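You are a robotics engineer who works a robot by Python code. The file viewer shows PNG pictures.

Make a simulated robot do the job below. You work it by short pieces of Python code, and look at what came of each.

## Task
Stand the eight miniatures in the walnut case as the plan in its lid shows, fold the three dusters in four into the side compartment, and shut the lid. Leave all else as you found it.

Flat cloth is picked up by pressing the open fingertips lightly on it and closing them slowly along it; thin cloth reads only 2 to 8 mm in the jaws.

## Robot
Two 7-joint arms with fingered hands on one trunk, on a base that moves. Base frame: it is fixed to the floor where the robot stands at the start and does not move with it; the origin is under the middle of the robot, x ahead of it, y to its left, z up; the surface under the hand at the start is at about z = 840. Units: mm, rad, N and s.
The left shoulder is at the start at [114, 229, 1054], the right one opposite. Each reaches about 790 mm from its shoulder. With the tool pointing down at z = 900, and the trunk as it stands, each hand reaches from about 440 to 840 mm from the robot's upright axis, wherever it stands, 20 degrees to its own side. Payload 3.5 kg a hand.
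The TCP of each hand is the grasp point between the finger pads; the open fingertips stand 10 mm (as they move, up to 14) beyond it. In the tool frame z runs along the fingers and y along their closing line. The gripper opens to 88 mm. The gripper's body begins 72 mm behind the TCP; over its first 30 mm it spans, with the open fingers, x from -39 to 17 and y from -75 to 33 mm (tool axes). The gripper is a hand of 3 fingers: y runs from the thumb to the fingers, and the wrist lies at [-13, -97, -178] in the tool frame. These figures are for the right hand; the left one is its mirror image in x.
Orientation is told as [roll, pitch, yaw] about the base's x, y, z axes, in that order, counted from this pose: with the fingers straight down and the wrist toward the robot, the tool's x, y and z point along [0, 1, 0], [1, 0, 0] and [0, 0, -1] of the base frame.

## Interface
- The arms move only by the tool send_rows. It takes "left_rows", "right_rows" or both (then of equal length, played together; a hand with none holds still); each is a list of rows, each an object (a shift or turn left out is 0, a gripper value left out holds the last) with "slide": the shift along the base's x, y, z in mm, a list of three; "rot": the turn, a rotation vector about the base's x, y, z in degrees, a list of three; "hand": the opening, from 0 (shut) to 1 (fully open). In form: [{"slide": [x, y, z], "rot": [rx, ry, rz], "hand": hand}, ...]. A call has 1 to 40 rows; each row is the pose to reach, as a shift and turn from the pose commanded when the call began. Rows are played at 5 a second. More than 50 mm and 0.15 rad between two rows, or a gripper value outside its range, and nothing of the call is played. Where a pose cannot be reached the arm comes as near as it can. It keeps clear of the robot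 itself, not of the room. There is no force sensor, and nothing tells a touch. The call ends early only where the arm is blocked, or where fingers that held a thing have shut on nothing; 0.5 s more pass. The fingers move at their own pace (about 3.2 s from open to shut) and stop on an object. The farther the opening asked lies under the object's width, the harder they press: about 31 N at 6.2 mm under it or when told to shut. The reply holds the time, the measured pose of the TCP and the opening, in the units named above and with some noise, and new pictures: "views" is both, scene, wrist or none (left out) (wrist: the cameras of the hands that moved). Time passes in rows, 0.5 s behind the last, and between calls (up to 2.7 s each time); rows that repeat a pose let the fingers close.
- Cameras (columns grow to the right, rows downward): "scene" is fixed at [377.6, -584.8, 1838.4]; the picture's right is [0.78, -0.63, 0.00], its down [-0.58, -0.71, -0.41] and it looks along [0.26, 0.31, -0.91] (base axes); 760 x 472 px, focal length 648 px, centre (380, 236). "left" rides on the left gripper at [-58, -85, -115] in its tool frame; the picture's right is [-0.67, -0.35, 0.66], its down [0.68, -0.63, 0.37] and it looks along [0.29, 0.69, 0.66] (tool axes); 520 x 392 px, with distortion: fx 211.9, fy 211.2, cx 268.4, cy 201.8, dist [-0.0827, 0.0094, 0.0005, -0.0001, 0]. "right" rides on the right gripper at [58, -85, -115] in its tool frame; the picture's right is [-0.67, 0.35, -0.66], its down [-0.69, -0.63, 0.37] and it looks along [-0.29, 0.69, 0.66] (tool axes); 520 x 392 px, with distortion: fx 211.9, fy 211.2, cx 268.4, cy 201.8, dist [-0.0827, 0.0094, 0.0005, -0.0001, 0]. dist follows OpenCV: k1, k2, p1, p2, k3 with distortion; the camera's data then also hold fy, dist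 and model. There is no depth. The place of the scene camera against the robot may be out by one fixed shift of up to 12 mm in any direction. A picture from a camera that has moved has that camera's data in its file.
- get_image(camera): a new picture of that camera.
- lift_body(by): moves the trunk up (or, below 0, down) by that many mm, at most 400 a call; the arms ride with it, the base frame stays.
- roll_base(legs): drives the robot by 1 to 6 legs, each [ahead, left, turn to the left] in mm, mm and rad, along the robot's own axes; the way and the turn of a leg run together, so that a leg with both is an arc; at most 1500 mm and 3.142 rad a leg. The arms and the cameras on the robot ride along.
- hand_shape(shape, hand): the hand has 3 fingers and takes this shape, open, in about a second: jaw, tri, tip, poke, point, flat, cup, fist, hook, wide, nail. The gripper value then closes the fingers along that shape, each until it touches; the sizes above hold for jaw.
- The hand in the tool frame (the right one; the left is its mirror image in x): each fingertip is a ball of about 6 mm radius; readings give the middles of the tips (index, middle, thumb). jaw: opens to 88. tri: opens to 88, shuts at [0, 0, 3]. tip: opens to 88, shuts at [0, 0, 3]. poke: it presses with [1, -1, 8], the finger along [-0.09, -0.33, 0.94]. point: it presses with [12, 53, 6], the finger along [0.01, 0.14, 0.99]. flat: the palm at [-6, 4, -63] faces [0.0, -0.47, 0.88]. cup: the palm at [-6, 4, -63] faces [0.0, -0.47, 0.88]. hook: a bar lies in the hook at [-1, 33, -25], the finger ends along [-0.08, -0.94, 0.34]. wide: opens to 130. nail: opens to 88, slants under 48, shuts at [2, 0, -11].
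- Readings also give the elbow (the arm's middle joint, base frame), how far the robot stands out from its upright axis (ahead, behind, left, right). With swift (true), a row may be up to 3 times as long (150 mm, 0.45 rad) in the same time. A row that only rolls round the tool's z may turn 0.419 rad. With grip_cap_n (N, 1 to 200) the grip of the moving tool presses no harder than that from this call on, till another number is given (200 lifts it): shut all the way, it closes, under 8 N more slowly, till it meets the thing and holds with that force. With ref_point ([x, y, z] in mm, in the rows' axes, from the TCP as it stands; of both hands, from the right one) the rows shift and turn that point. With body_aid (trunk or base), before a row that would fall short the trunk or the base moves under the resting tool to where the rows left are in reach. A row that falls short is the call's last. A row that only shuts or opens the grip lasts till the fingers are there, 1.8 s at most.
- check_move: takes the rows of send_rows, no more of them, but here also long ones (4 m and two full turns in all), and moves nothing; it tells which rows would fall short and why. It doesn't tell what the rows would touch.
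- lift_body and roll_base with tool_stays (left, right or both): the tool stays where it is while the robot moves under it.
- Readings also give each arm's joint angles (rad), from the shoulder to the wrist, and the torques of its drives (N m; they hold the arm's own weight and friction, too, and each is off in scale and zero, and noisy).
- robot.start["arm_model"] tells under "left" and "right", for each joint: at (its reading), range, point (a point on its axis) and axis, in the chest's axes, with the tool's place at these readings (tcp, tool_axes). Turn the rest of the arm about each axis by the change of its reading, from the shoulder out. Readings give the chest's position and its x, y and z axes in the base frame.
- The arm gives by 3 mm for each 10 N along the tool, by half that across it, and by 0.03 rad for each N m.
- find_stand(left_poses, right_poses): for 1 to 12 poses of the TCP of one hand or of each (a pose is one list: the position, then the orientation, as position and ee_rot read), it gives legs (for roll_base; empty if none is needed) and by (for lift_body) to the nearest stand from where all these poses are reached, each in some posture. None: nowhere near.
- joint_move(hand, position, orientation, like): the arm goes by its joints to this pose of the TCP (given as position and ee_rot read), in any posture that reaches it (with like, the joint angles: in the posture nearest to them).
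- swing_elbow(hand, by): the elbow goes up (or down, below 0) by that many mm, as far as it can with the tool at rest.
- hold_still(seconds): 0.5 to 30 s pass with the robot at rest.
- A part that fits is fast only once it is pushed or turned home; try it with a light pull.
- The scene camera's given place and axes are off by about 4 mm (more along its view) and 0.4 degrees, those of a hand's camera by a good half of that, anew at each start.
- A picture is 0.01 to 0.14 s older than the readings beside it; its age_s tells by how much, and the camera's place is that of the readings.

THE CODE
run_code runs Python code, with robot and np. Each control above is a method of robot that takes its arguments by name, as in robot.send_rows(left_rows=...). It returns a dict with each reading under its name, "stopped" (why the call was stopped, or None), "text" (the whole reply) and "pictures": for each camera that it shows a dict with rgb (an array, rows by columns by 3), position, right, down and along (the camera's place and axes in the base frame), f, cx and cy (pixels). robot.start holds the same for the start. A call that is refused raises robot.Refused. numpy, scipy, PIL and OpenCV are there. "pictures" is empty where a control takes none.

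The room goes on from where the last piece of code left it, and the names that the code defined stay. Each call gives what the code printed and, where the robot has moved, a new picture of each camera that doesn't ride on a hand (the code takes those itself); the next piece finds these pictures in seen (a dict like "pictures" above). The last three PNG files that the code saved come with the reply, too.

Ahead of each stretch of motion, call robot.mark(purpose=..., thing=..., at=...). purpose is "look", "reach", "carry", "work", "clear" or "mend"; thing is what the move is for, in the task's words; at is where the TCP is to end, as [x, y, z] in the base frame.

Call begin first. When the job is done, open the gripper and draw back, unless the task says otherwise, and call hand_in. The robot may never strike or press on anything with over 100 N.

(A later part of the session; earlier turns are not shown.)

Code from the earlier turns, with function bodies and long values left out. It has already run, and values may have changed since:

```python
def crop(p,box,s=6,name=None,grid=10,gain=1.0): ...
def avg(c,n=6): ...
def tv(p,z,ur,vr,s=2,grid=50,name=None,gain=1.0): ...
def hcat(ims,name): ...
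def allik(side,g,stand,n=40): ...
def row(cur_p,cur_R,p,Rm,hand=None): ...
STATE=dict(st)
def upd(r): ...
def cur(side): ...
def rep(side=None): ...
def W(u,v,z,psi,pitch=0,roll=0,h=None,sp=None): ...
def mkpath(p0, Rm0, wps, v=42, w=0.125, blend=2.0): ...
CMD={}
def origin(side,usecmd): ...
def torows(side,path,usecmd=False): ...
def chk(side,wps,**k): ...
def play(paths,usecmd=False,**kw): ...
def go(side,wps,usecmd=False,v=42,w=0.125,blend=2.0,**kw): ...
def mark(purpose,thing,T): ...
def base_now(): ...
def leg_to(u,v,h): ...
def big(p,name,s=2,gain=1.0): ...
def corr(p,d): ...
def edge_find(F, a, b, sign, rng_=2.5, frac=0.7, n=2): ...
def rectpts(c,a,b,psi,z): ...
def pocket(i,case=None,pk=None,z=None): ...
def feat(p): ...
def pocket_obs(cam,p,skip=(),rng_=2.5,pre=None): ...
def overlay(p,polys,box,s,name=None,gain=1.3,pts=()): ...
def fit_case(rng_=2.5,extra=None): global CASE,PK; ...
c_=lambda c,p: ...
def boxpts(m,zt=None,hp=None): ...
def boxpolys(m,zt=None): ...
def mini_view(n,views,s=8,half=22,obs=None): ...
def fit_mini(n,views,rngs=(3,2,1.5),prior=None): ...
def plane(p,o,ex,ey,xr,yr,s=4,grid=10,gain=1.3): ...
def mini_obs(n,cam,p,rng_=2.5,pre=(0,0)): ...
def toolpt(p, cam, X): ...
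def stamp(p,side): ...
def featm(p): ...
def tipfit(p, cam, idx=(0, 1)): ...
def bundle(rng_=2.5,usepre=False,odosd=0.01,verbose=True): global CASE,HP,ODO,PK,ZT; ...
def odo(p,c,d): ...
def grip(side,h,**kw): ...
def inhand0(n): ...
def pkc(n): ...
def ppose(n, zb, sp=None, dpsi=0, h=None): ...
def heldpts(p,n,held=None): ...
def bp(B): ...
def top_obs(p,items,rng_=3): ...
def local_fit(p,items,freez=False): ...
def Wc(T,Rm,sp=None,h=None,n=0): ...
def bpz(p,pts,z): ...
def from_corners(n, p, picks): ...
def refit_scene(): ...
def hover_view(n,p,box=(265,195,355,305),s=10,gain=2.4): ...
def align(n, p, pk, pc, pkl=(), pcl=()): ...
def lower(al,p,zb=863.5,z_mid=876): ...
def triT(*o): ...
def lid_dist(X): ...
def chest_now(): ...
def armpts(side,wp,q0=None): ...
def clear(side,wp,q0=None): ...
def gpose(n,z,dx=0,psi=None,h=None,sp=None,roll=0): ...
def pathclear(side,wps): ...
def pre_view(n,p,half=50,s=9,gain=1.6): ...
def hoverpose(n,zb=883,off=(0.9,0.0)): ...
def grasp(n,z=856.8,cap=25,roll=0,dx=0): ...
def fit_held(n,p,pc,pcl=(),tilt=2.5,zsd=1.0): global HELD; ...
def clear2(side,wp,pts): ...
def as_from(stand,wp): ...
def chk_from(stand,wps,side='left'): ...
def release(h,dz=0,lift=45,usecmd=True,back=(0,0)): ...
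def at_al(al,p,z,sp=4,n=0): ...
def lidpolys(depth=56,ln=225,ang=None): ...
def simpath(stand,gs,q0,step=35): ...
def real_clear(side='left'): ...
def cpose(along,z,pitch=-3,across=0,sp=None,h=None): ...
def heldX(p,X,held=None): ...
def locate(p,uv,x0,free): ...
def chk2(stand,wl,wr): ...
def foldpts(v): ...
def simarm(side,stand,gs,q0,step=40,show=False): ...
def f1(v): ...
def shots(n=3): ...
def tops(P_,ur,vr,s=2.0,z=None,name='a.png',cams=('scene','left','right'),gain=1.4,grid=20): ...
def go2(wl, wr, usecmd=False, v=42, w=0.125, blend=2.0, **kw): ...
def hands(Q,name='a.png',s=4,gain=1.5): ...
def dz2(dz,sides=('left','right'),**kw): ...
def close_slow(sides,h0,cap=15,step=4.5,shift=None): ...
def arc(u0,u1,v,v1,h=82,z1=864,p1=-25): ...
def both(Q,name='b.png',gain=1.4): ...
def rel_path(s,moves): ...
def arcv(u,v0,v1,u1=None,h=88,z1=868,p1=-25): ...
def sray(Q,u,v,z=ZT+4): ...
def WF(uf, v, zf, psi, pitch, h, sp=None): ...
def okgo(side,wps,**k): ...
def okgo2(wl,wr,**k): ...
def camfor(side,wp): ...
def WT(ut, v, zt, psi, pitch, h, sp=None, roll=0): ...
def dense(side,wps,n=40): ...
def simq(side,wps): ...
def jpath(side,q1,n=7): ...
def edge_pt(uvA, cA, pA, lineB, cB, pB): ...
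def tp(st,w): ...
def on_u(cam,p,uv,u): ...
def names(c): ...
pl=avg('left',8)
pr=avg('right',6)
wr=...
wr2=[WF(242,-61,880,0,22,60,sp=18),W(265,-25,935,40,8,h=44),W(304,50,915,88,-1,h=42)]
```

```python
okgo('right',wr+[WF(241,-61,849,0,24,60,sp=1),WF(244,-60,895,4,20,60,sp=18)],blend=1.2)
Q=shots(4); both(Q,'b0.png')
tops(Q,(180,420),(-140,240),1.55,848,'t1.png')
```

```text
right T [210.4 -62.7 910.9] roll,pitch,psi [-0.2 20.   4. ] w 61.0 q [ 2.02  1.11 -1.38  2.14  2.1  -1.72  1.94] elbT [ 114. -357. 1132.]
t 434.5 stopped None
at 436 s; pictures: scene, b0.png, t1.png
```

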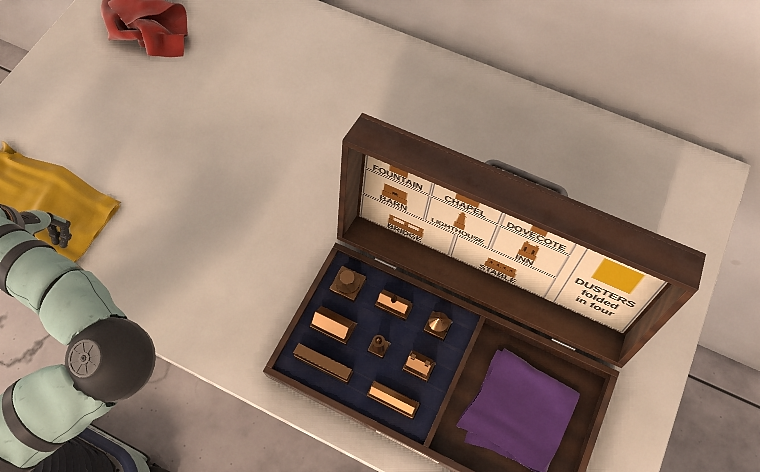

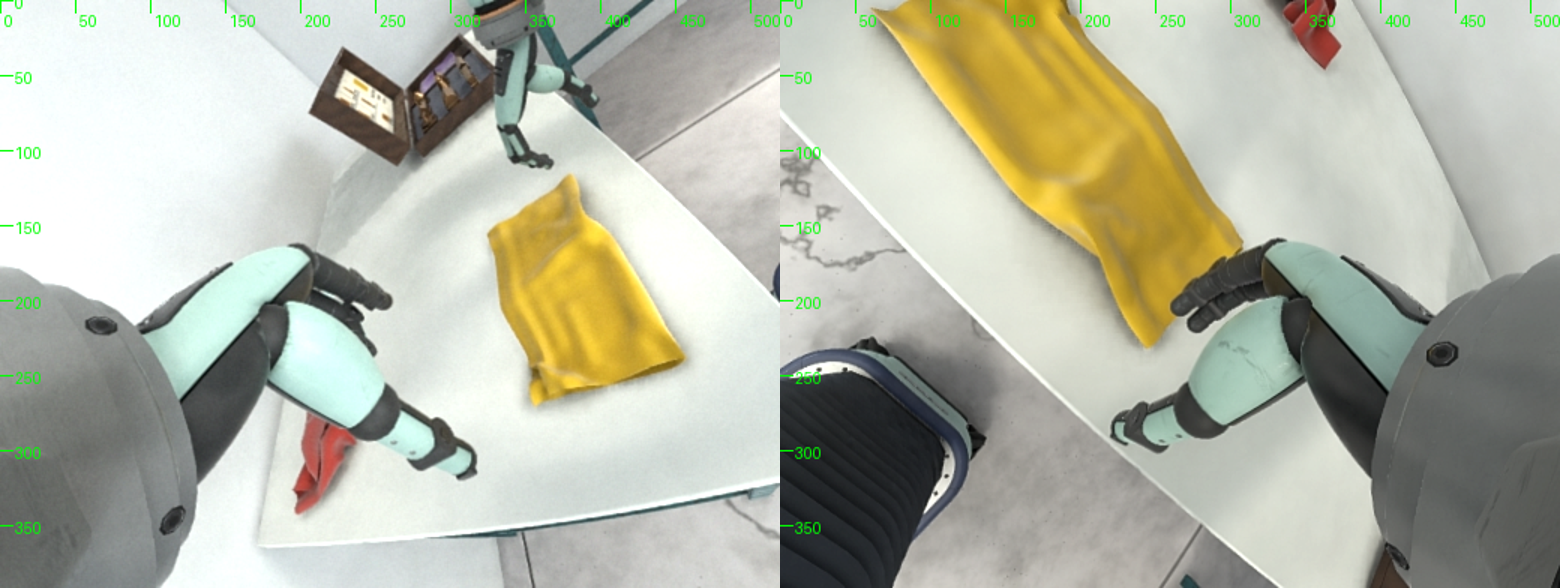

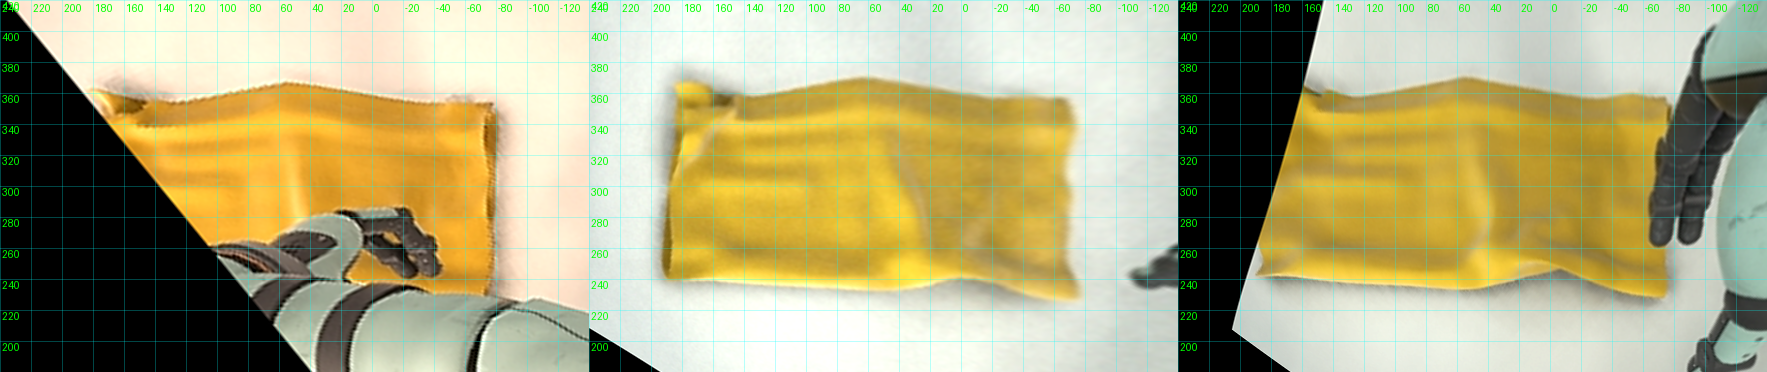

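```python
mark('reach','yellow duster',(299,57,849))
wr=[W(255,-10,920,45,8,h=44),W(297,55,890,86,-1,h=42),W(299,57,862,88,-1,h=42,sp=20),W(299,57,848.5,88,-1,h=42,sp=9)]
print(chk2(None,None,dense('right',wr)))
okgo('right',wr)
mark('work','yellow duster',(299,57,900))
close_slow(['right'],42,cap=15)
play({'right':rel_path('right',[((0,0,0),1,0),((0,0,10),2,0),((0,0,45),3,0)])},True); rep()
Q=shots(3); both(Q,'b0.png')
```

```text
ok
right T [298.7  57.9 851. ] roll,pitch,psi [ 0.  -0.9 87.9] w 42.2 q [ 1.52  0.66 -0.93  1.56  2.01 -1.4  -0.03] elbT [ 158. -283.  973.]
t 439.7 stopped None
left T [ 349.6  216.  1039.9] roll,pitch,psi [  0.   -7.8 -71.9] w 80.8 q [ 1.54  1.07 -0.48  1.44  2.42 -1.84  0.11] elbT [ 117.  453. 1040.]
right T [299.   57.6 849.7] roll,pitch,psi [ 0.1 -1.1 87.9] w 12.1 q [ 1.52  0.66 -0.93  1.56  2.01 -1.4  -0.04] elbT [ 157. -284.  972.]
t 442.7 stopped None
right [[4.4, 11.4, 2.0], [-9.3, 10.8, 1.8], [0.5, -2.7, -1.4]]
left T [ 349.8  216.1 1039.8] roll,pitch,psi [  0.   -7.8 -71.9] w 80.8 q [ 1.54  1.07 -0.48  1.44  2.42 -1.84  0.11] elbT [ 117.  453. 1040.]
right T [299.   57.4 893.2] roll,pitch,psi [ 0.1 -1.  87.8] w 8.2 q [ 1.6   0.69 -0.92  1.56  2.09 -1.46  0.02] elbT [ 162. -283.  999.]
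t 444.5 stopped None
at 446 s; pictures: scene, b0.png
```

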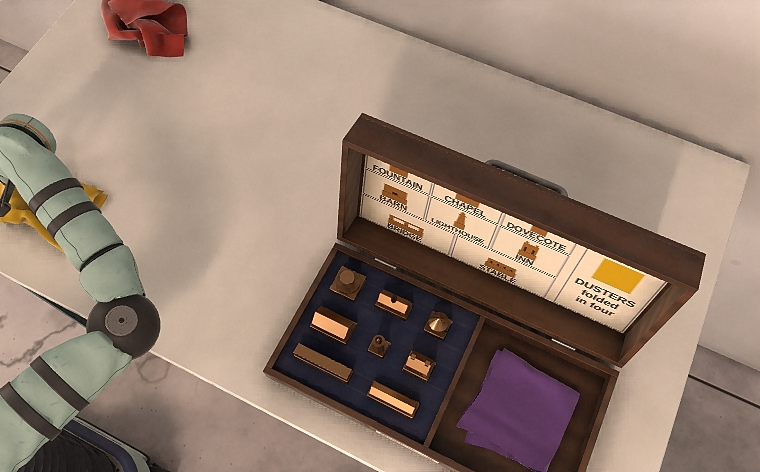

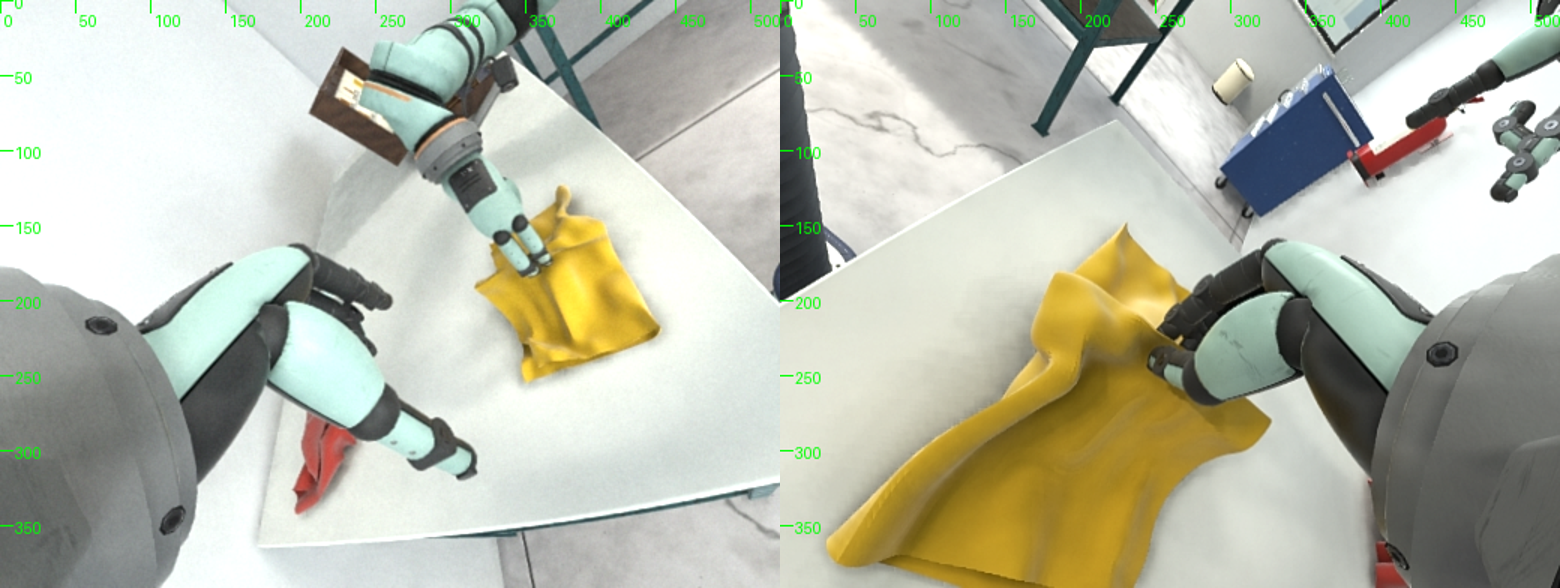

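```python
mark('work','yellow duster',(305,30,1040))
wr=[W(299,57,975,88,-1,sp=22),W(305,35,1040,65,-2)]
print(chk2(None,None,dense('right',wr)))
okgo('right',wr,v=30)
Q=shots(3); both(Q,'b0.png')
```

```text
ok
right T [ 305.2   34.8 1040.2] roll,pitch,psi [-0.  -1.7 65.4] w 7.0 q [ 1.92  0.85 -0.94  1.58  2.17 -1.53  0.52] elbT [ 151. -300. 1104.]
t 447.9 stopped None
at 449 s; pictures: scene, b0.png
```

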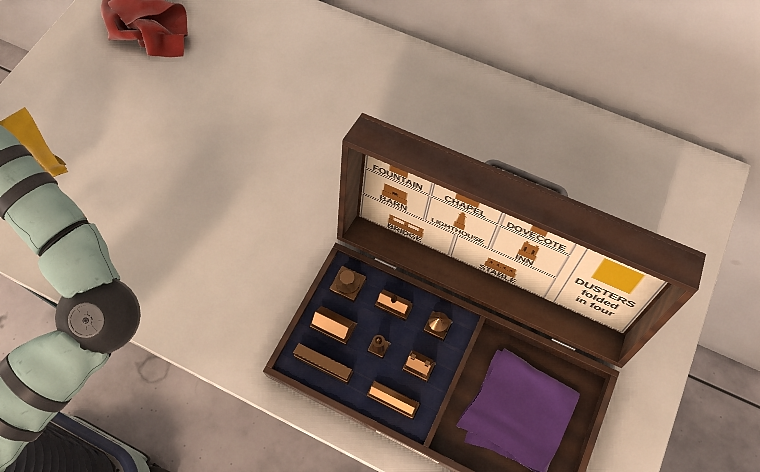

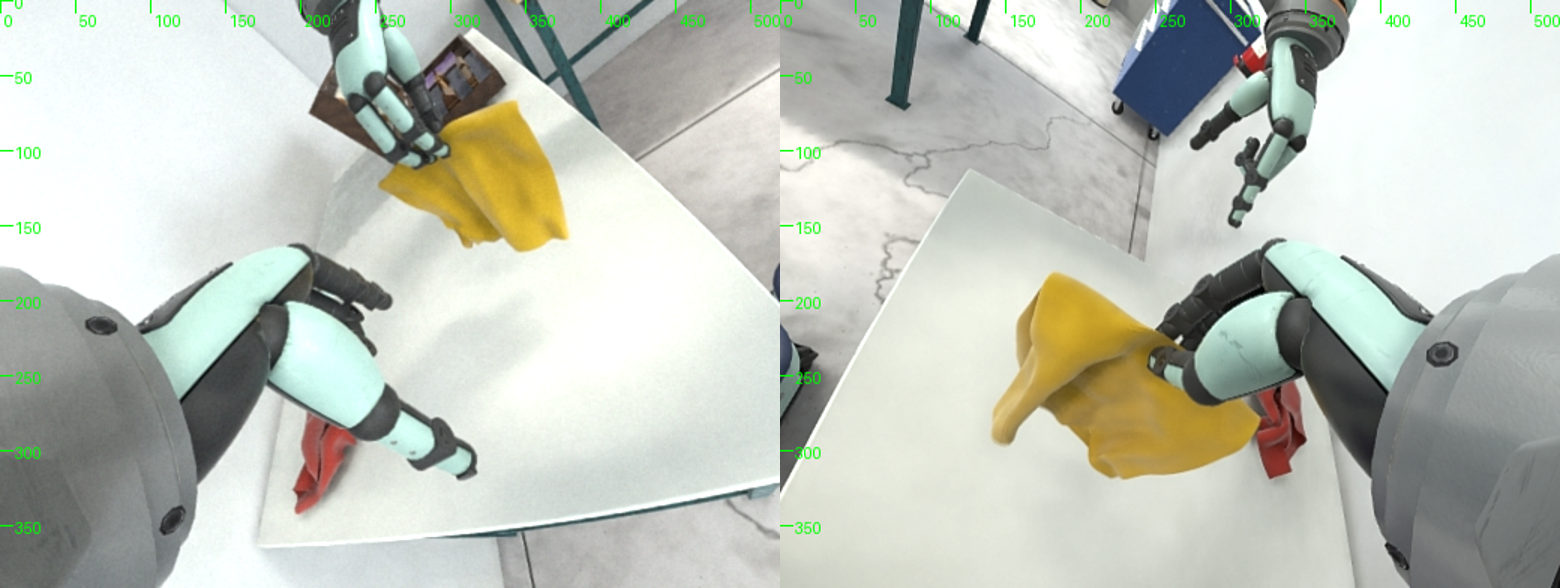

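```python
pl=avg('left',5); pr=avg('right',5); ps=avg('scene',4)
hcat([crop(pl,(240,55,390,180),6,None,10,1.5),crop(pr,(130,170,330,330),5,None,10,1.6)],'c1.png')
crop(ps,(0,95,90,185),8,'c2.png',10,1.2)
for n_,a,b in [('topL',(343,68),(183,183)),('topR',(253,123),(320,282))]:
    print(n_,triT(('left',pl,a),('right',pr,b)))
```

```text
topL (array([ 248.1,   59.6, 1034.2]), [1.5, 2.3])
topR (array([ 377.6,   14.7, 1040.9]), [2.1, 3.4])
at 452 s; pictures: c1.png, c2.png
```

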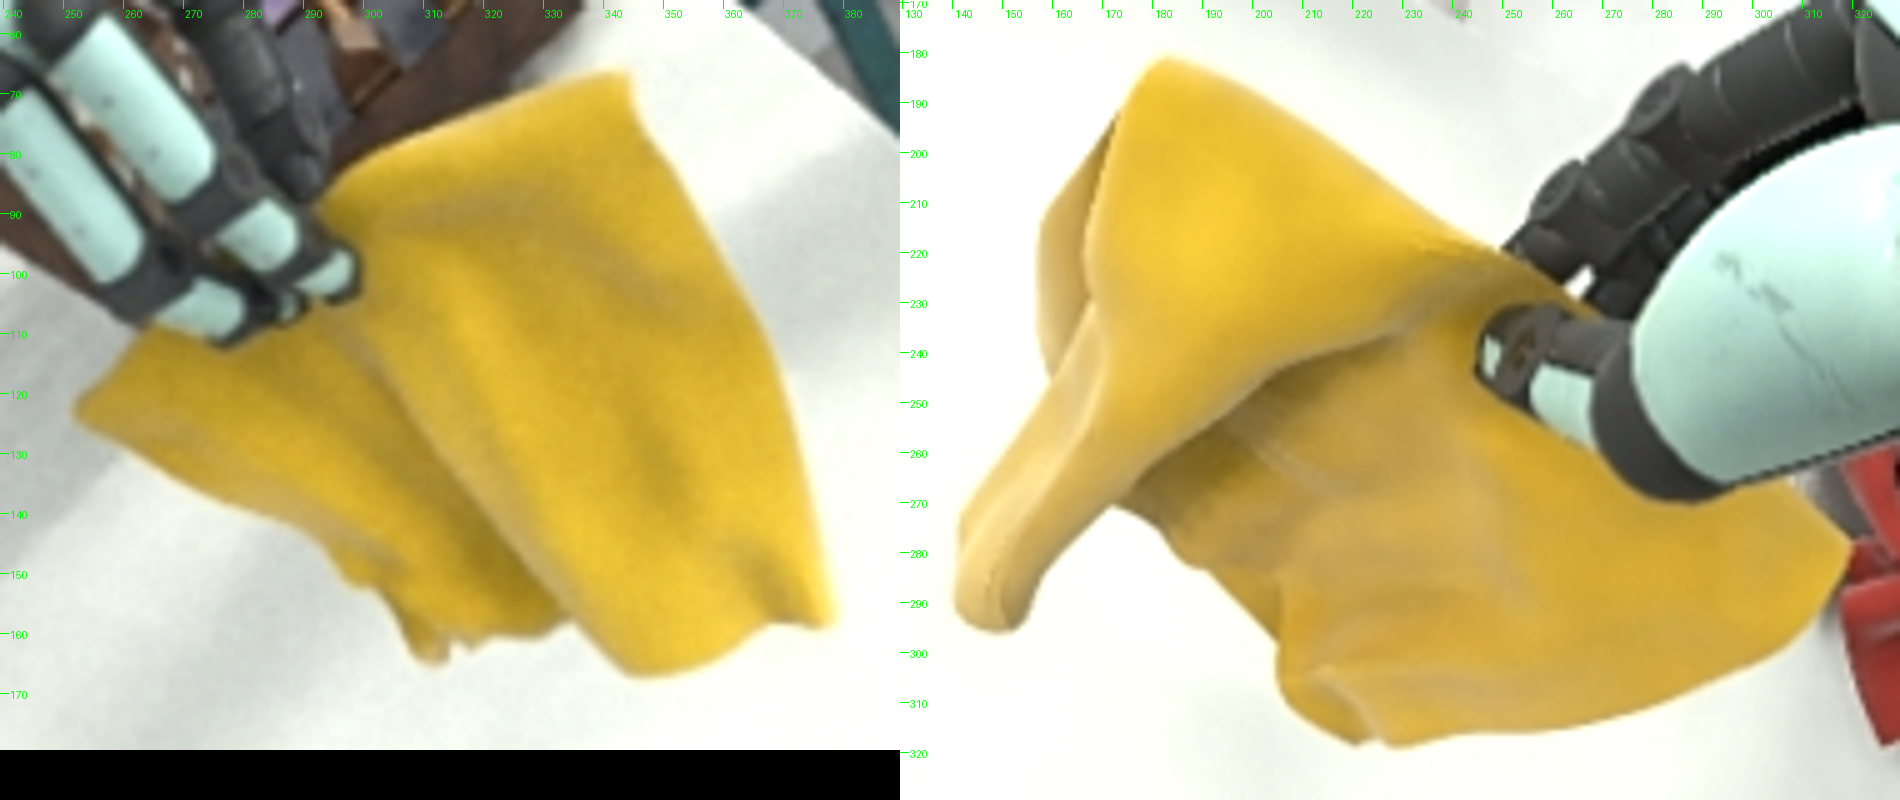

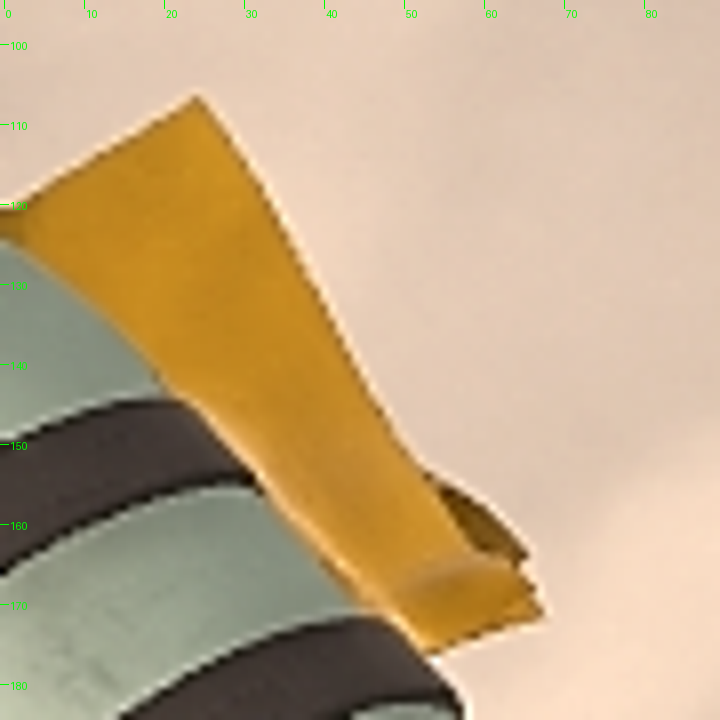

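```python
print(base_now())
st=(-280,-285,0)
wr=[W(230,-480,1075,40,-3),W(160,-700,1050,12,-3),W(150,-808,995,0,-3),W(215,-808,965,0,-4),W(270,-808,935,0,-6),W(330,-808,902,0,-8),W(378,-808,880,0,-8)]
print(chk2(st,None,wr))
```

```text
(np.float64(-245.3512219681678), np.float64(37.9450639573429), np.float64(-0.6492937069400142))
ok
at 454 s; pictures: scene
```

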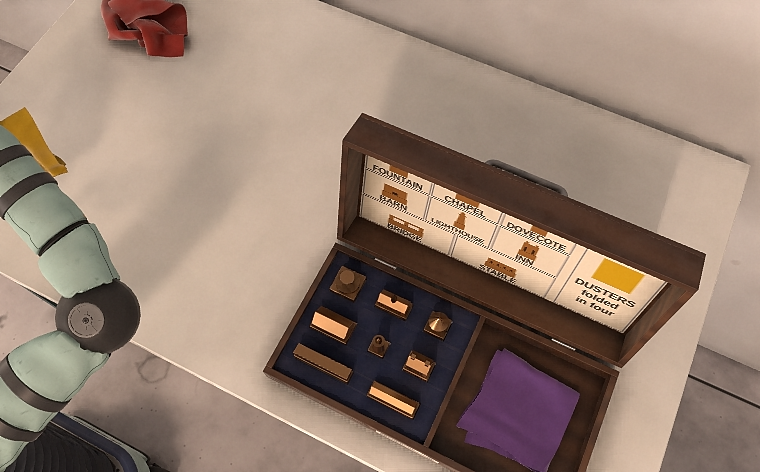

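```python
mark('carry','yellow duster',(270,-288,1040))
r=upd(robot.roll_base(legs=[leg_to(*st)])); CMD.clear(); rep(); print(base_now())
wr=[W(225,-480,1075,40,-3),W(160,-700,1055,12,-3),W(148,-808,1005,0,-3)]
wr2=[W(215,-808,965,0,-4),W(270,-808,935,0,-6),W(330,-808,902,0,-8),W(378,-808,880,0,-8)]
print(chk2(None,None,dense('right',wr+wr2))); simq('right',wr+wr2)
```

```text
left T [ 314.1  -97.  1040.1] roll,pitch,psi [ -0.   -7.8 -71.4] w 80.8 q [ 1.55  1.07 -0.48  1.44  2.42 -1.84  0.11] elbT [  79.  139. 1040.]
right T [ 271.2 -278.5 1039.9] roll,pitch,psi [ 0.1 -1.8 66.1] w 7.0 q [ 1.92  0.85 -0.94  1.58  2.17 -1.53  0.52] elbT [ 121. -615. 1104.]
t 456.9 stopped None
(np.float64(-275.867027953075), np.float64(-284.4657850925789), np.float64(-0.01904013229610868))
ok
   [ 244. -396. 1060.] [ 1.76  1.19 -0.74  1.86  2.2  -1.65  0.77] 0.0 [  69. -707. 1095.]
   [ 203. -554. 1068.] [ 1.49  1.75 -0.56  2.02  2.33 -1.54  0.74] 0.1 [ -75. -793. 1119.]
   [ 160. -711. 1048.] [ 2.02  2.22 -1.32  2.02  2.32 -1.41  0.53] 0.1 [-205. -800. 1121.]
   [ 197. -808.  976.] [ 1.99  2.19 -1.62  1.81  2.11 -1.1   0.34] 0.0 [-196. -803. 1116.]
   [ 341. -808.  897.] [ 1.57  1.73 -1.44  1.4   2.03 -0.72  0.2 ] 0.0 [ -62. -794. 1099.]
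   [ 378. -808.  880.] [ 1.41  1.58 -1.22  1.22  2.   -0.78  0.17] 0.0 [ -27. -786. 1069.]
at 457 s; pictures: scene
```

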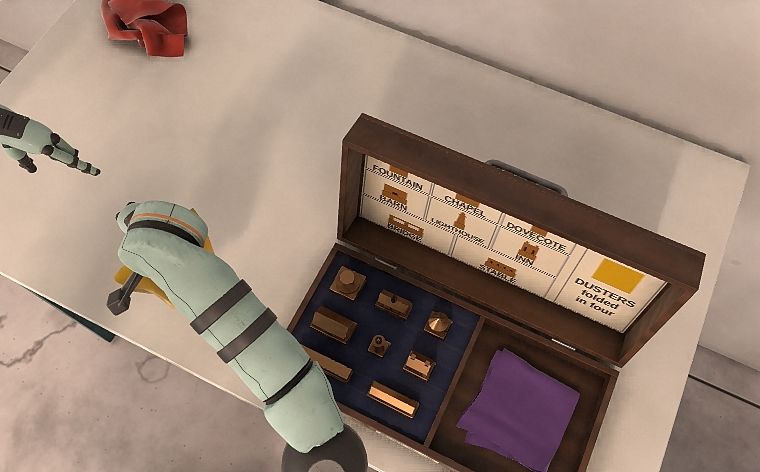

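```python
mark('carry','yellow duster',(378,-808,880))
okgo('right',wr+[W(200,-808,972,0,-4,sp=16)],v=36)
Q=shots(3); both(Q,'b0.png')
```

```text
right T [ 199.7 -808.6  971.6] roll,pitch,psi [ 0.  -3.7  0.2] w 7.0 q [ 1.58  2.2  -1.31  1.81  2.2  -0.97  0.26] elbT [-199. -796. 1142.]
t 462.1 stopped None
at 463 s; pictures: scene, b0.png
```

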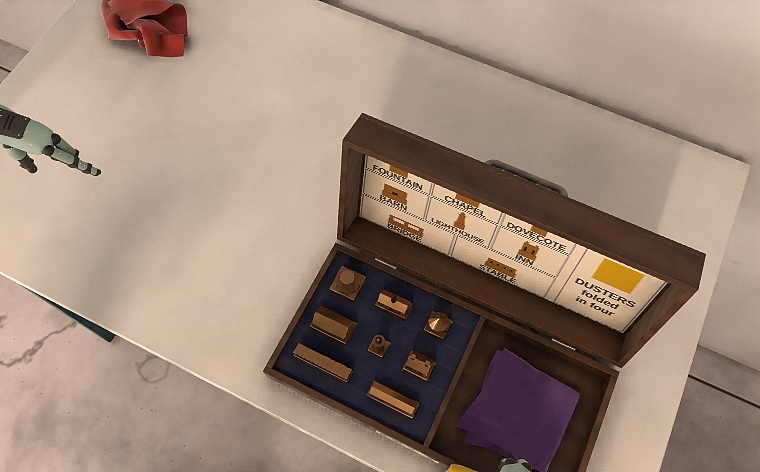

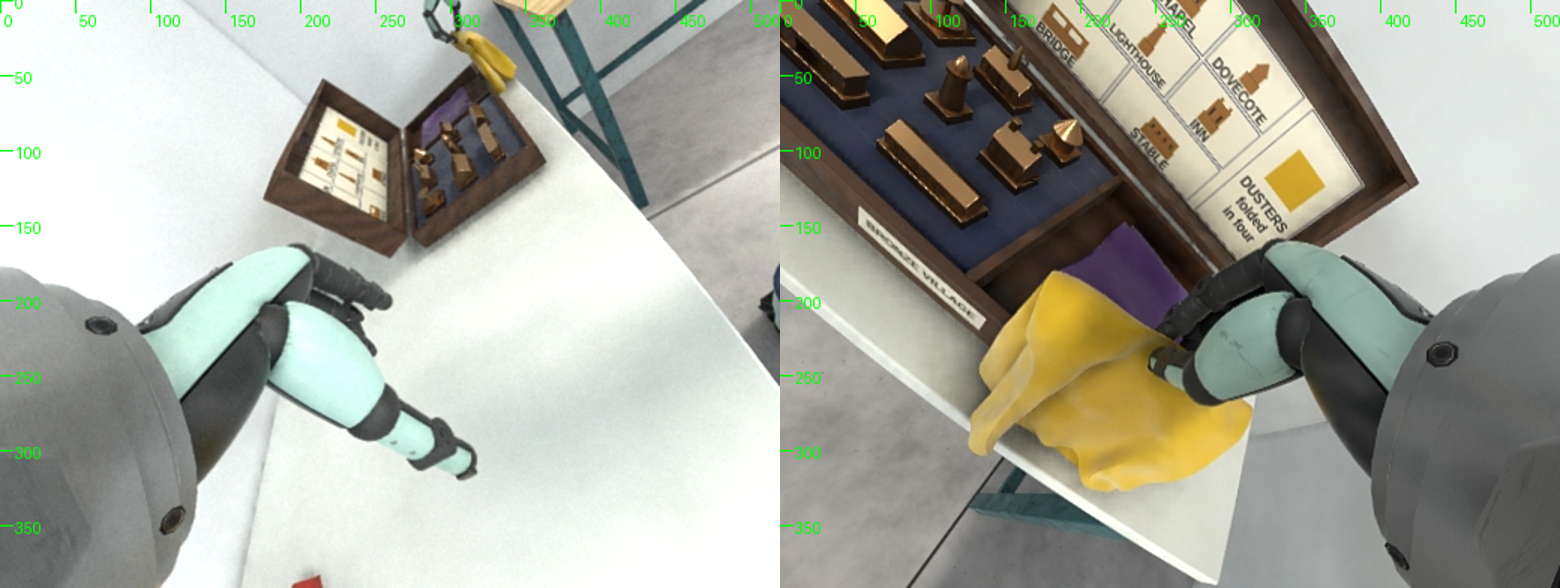

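```python
wr2=[W(262,-805,938,0,-6),W(322,-804,906,0,-8),W(358,-804,888,0,-8),W(380,-804,880,0,-8)]
okgo('right',wr2,v=16)
Q=shots(4); both(Q,'b0.png')
pr=Q['right']
crop(pr,(0,130,380,392),3,'c1.png',20,1.6)
```

```text
right T [ 380.3 -803.6  880.1] roll,pitch,psi [-0.  -8.  -0.2] w 7.0 q [ 1.52  1.6  -1.37  1.25  2.01 -0.74  0.19] elbT [ -29. -785. 1081.]
t 469.0 stopped None
at 470 s; pictures: scene, b0.png, c1.png
```

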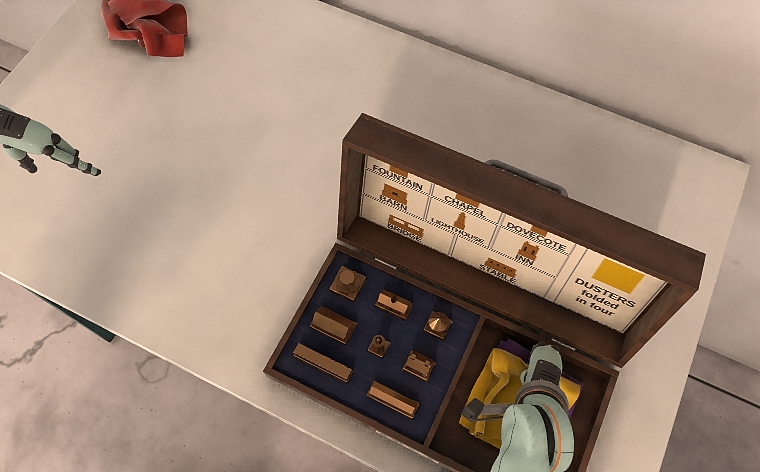

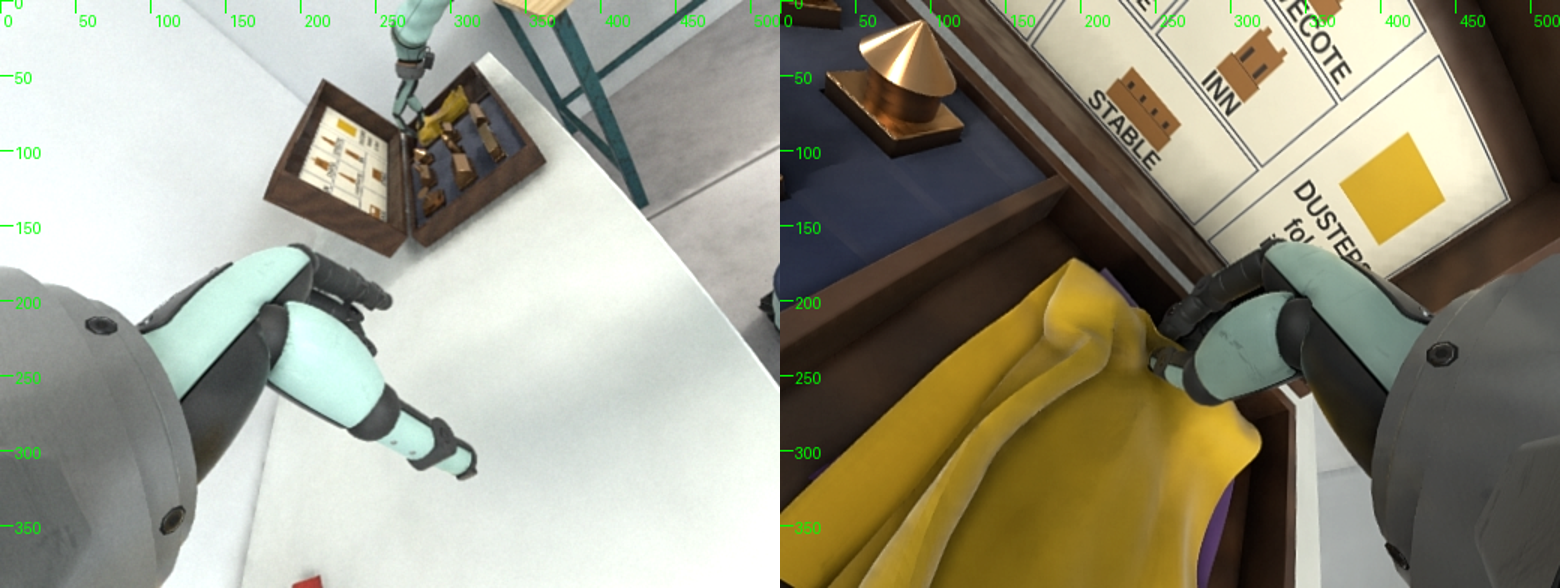

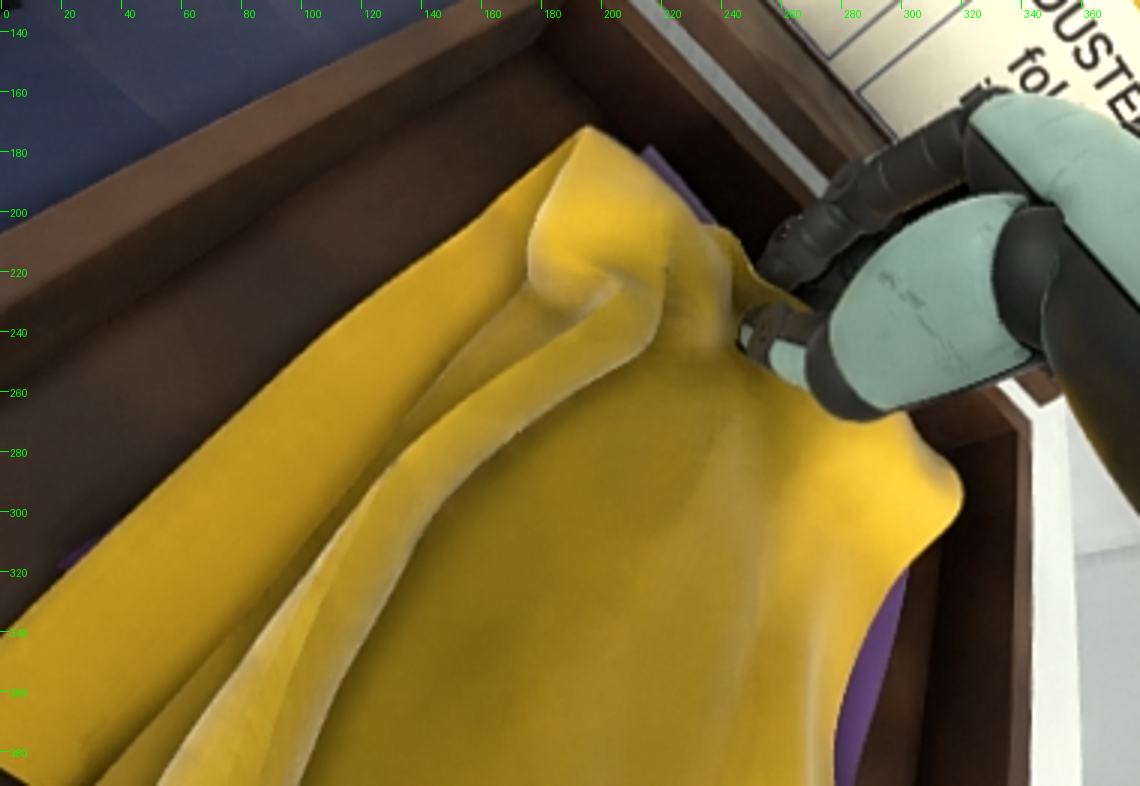

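```python
mark('clear','yellow duster',(345,-804,945))
play({'right':rel_path('right',[((3,0,0),4,28),((3,0,14),2,28),((-5,0,42),2,32)])},True); rep('right'); print(STATE['right_fingertips'])
pr=avg('right',3)
crop(pr,(0,130,380,392),3,'c1.png',20,1.6)
```

```text
right T [ 375.2 -803.4  922.6] roll,pitch,psi [ 0.  -8.1 -0.2] w 31.6 q [ 1.59  1.63 -1.33  1.26  2.03 -0.86  0.23] elbT [ -37. -786. 1093.]
t 473.1 stopped None
[[4.2, 22.6, 2.9], [-8.3, 22.1, 3.1], [0.1, -21.4, 1.9]]
at 473 s; pictures: scene, c1.png
```

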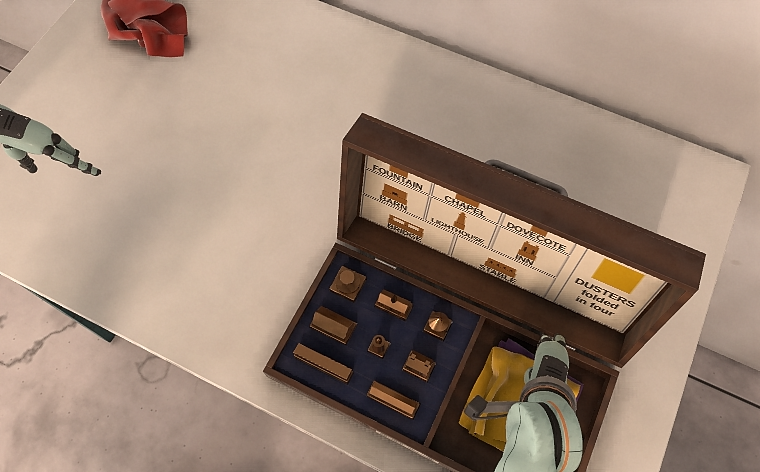

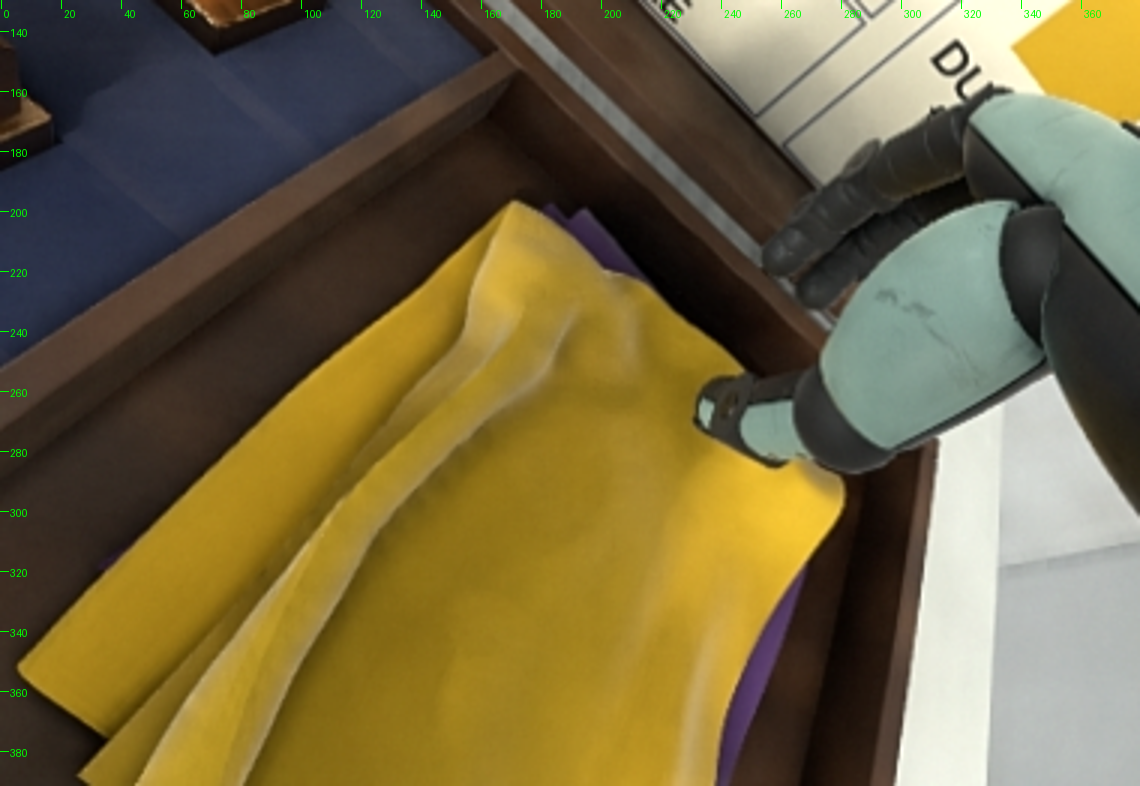

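```python
pr0=pr
mark('reach','yellow duster',(295,-815,945))
okgo('right',[W(295,-815,945,0,0,h=60)])
pr=avg('right',5); ps=avg('scene',5); pl=avg('left',6)
crop(pr,(20,110,400,392),3,'c1.png',20,1.6)
hcat([crop(ps,(440,320,620,472),5,None,10,1.6),crop(pl,(260,35,350,125),8,None,10,1.6)],'c2.png')
```

```text
right T [ 295.2 -815.1  944.6] roll,pitch,psi [ 0.  -0.1 -0. ] w 60.2 q [ 1.6   1.84 -1.31  1.45  2.14 -1.09  0.3 ] elbT [ -93. -800. 1115.]
t 475.0 stopped None
at 477 s; pictures: scene, c1.png, c2.png
```

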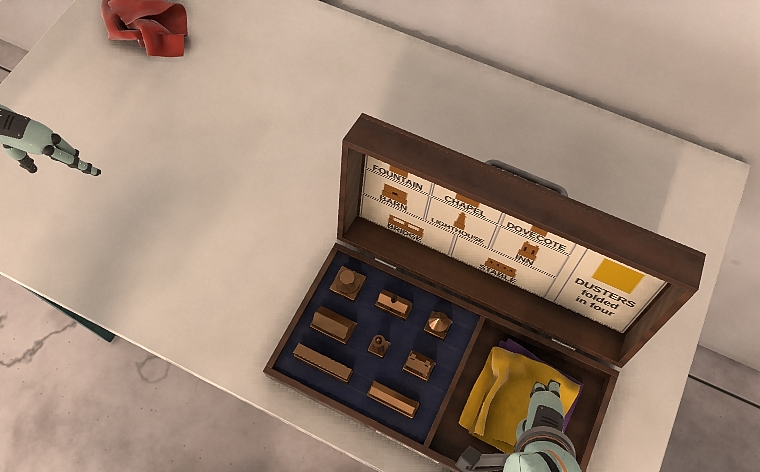

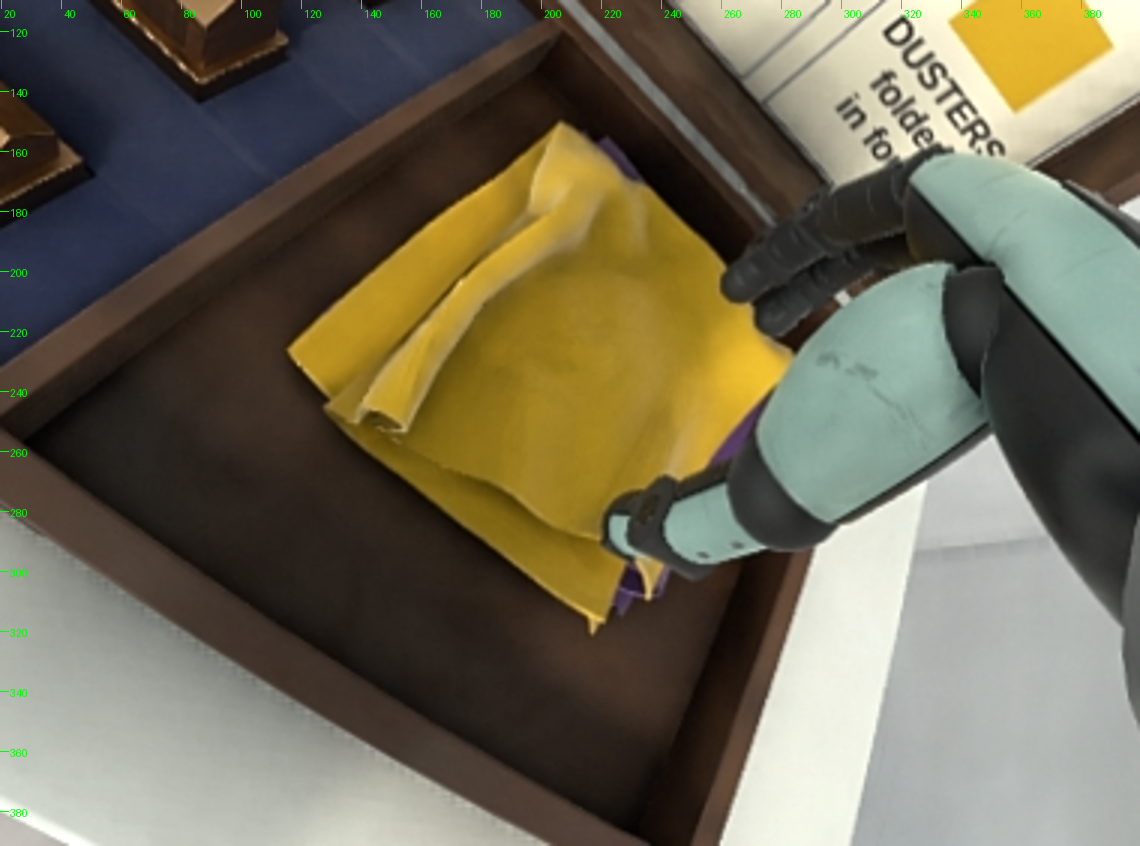

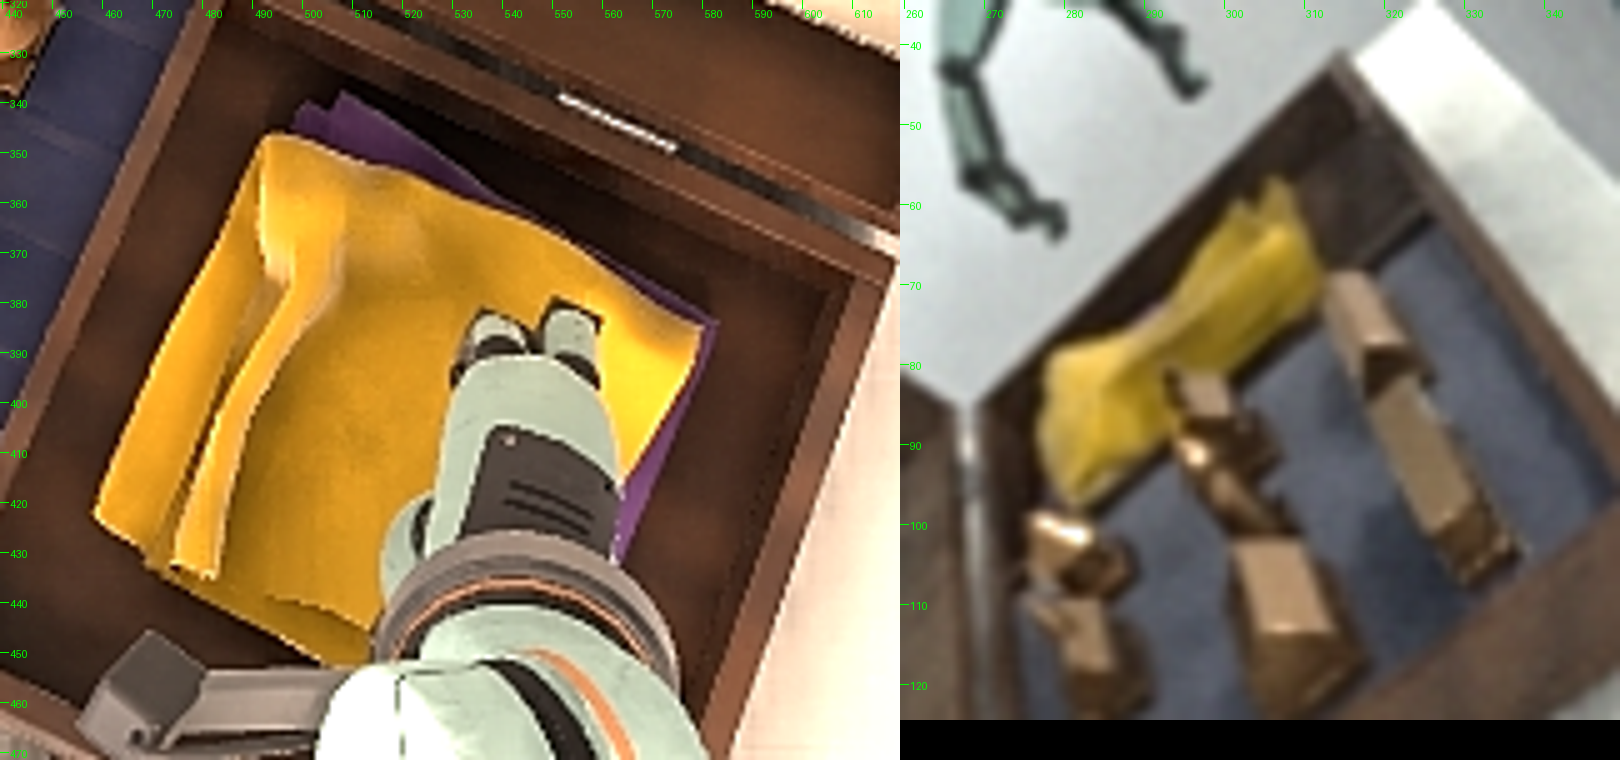

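```python
for n_,a,b in [('top',(482,435),(153,253.5)),('top2',(474,433),(142,246)),('base',(469,433),(128,245)),('low',(458.5,423),(115.5,226.5)),('far',(506,378),(213,187)),('farcorner',(492,347),(207,150.5)),('edge',(493,438.5),(172,266))]:
    print(n_,triT(('scene',ps,a),('right',pr,b)))
tv(c_('right',pr),868,(210,430),(-910,-700),4,10,'t1.png',1.6)
```

```text
top (array([ 261.6, -771.9,  892. ]), [0.6, 1.2])
top2 (array([ 259.3, -761.5,  895.3]), [1.3, 2.8])
base (array([ 258.5, -755. ,  879.9]), [0.4, 0.9])
low (array([ 267.6, -737. ,  864.4]), [0.6, 1.2])
far (array([ 351.6, -772.9,  886.4]), [0.3, 0.4])
farcorner (array([ 387.2, -739.1,  881.6]), [1.3, 1.7])
edge (array([ 262.3, -787.6,  896.4]), [1.2, 2.1])
at 477 s; pictures: t1.png
```

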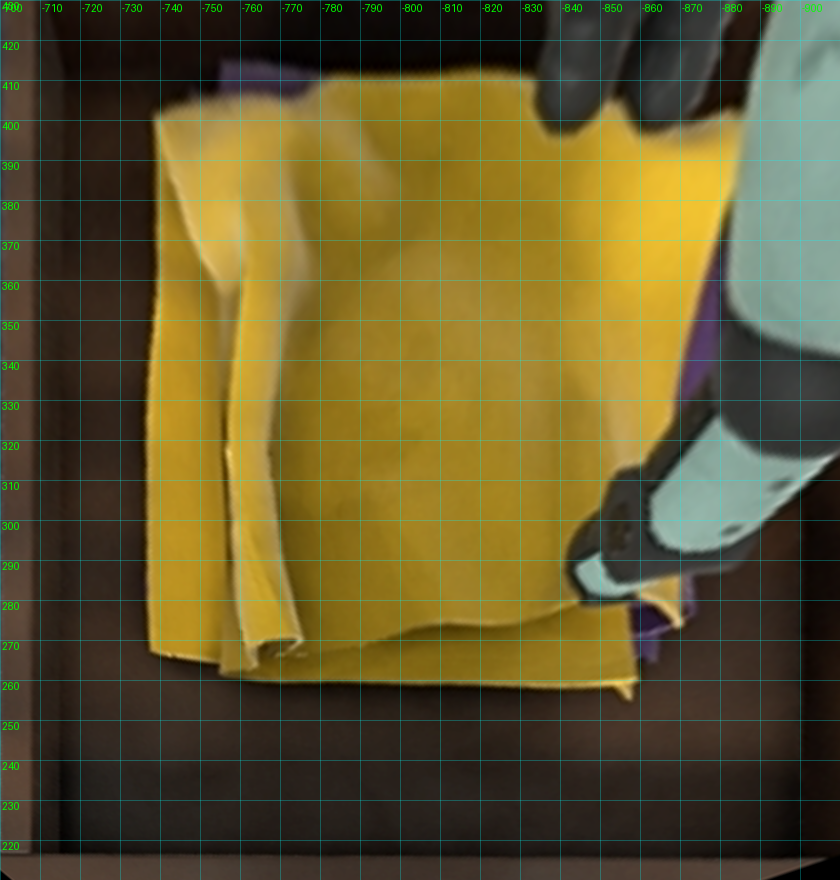

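```python
mark('work','yellow duster',(303,-739,874))
wr=[W(303,-795,893,0,0,h=52),W(303,-786,884,0,0,h=52,sp=12),W(303,-768,886,0,0,h=52,sp=10),W(303,-752,884,0,0,h=52,sp=10),W(303,-741,874,0,0,h=52,sp=8),W(303,-741,872.5,0,0,h=52,sp=1),W(303,-745,905,0,0,h=52,sp=16)]
print(chk2(None,None,dense('right',wr)))
okgo('right',wr,blend=1.2)
pr=avg('right',3)
crop(pr,(60,110,440,392),3,'c1.png',20,1.6)
```

```text
ok
right T [ 302.8 -745.1  905.6] roll,pitch,psi [ 0.  -0.1 -0. ] w 52.4 q [ 1.55  1.8  -1.3   1.67  1.89 -0.98  0.59] elbT [ -82. -799. 1109.]
t 480.0 stopped None
at 480 s; pictures: scene, c1.png
```

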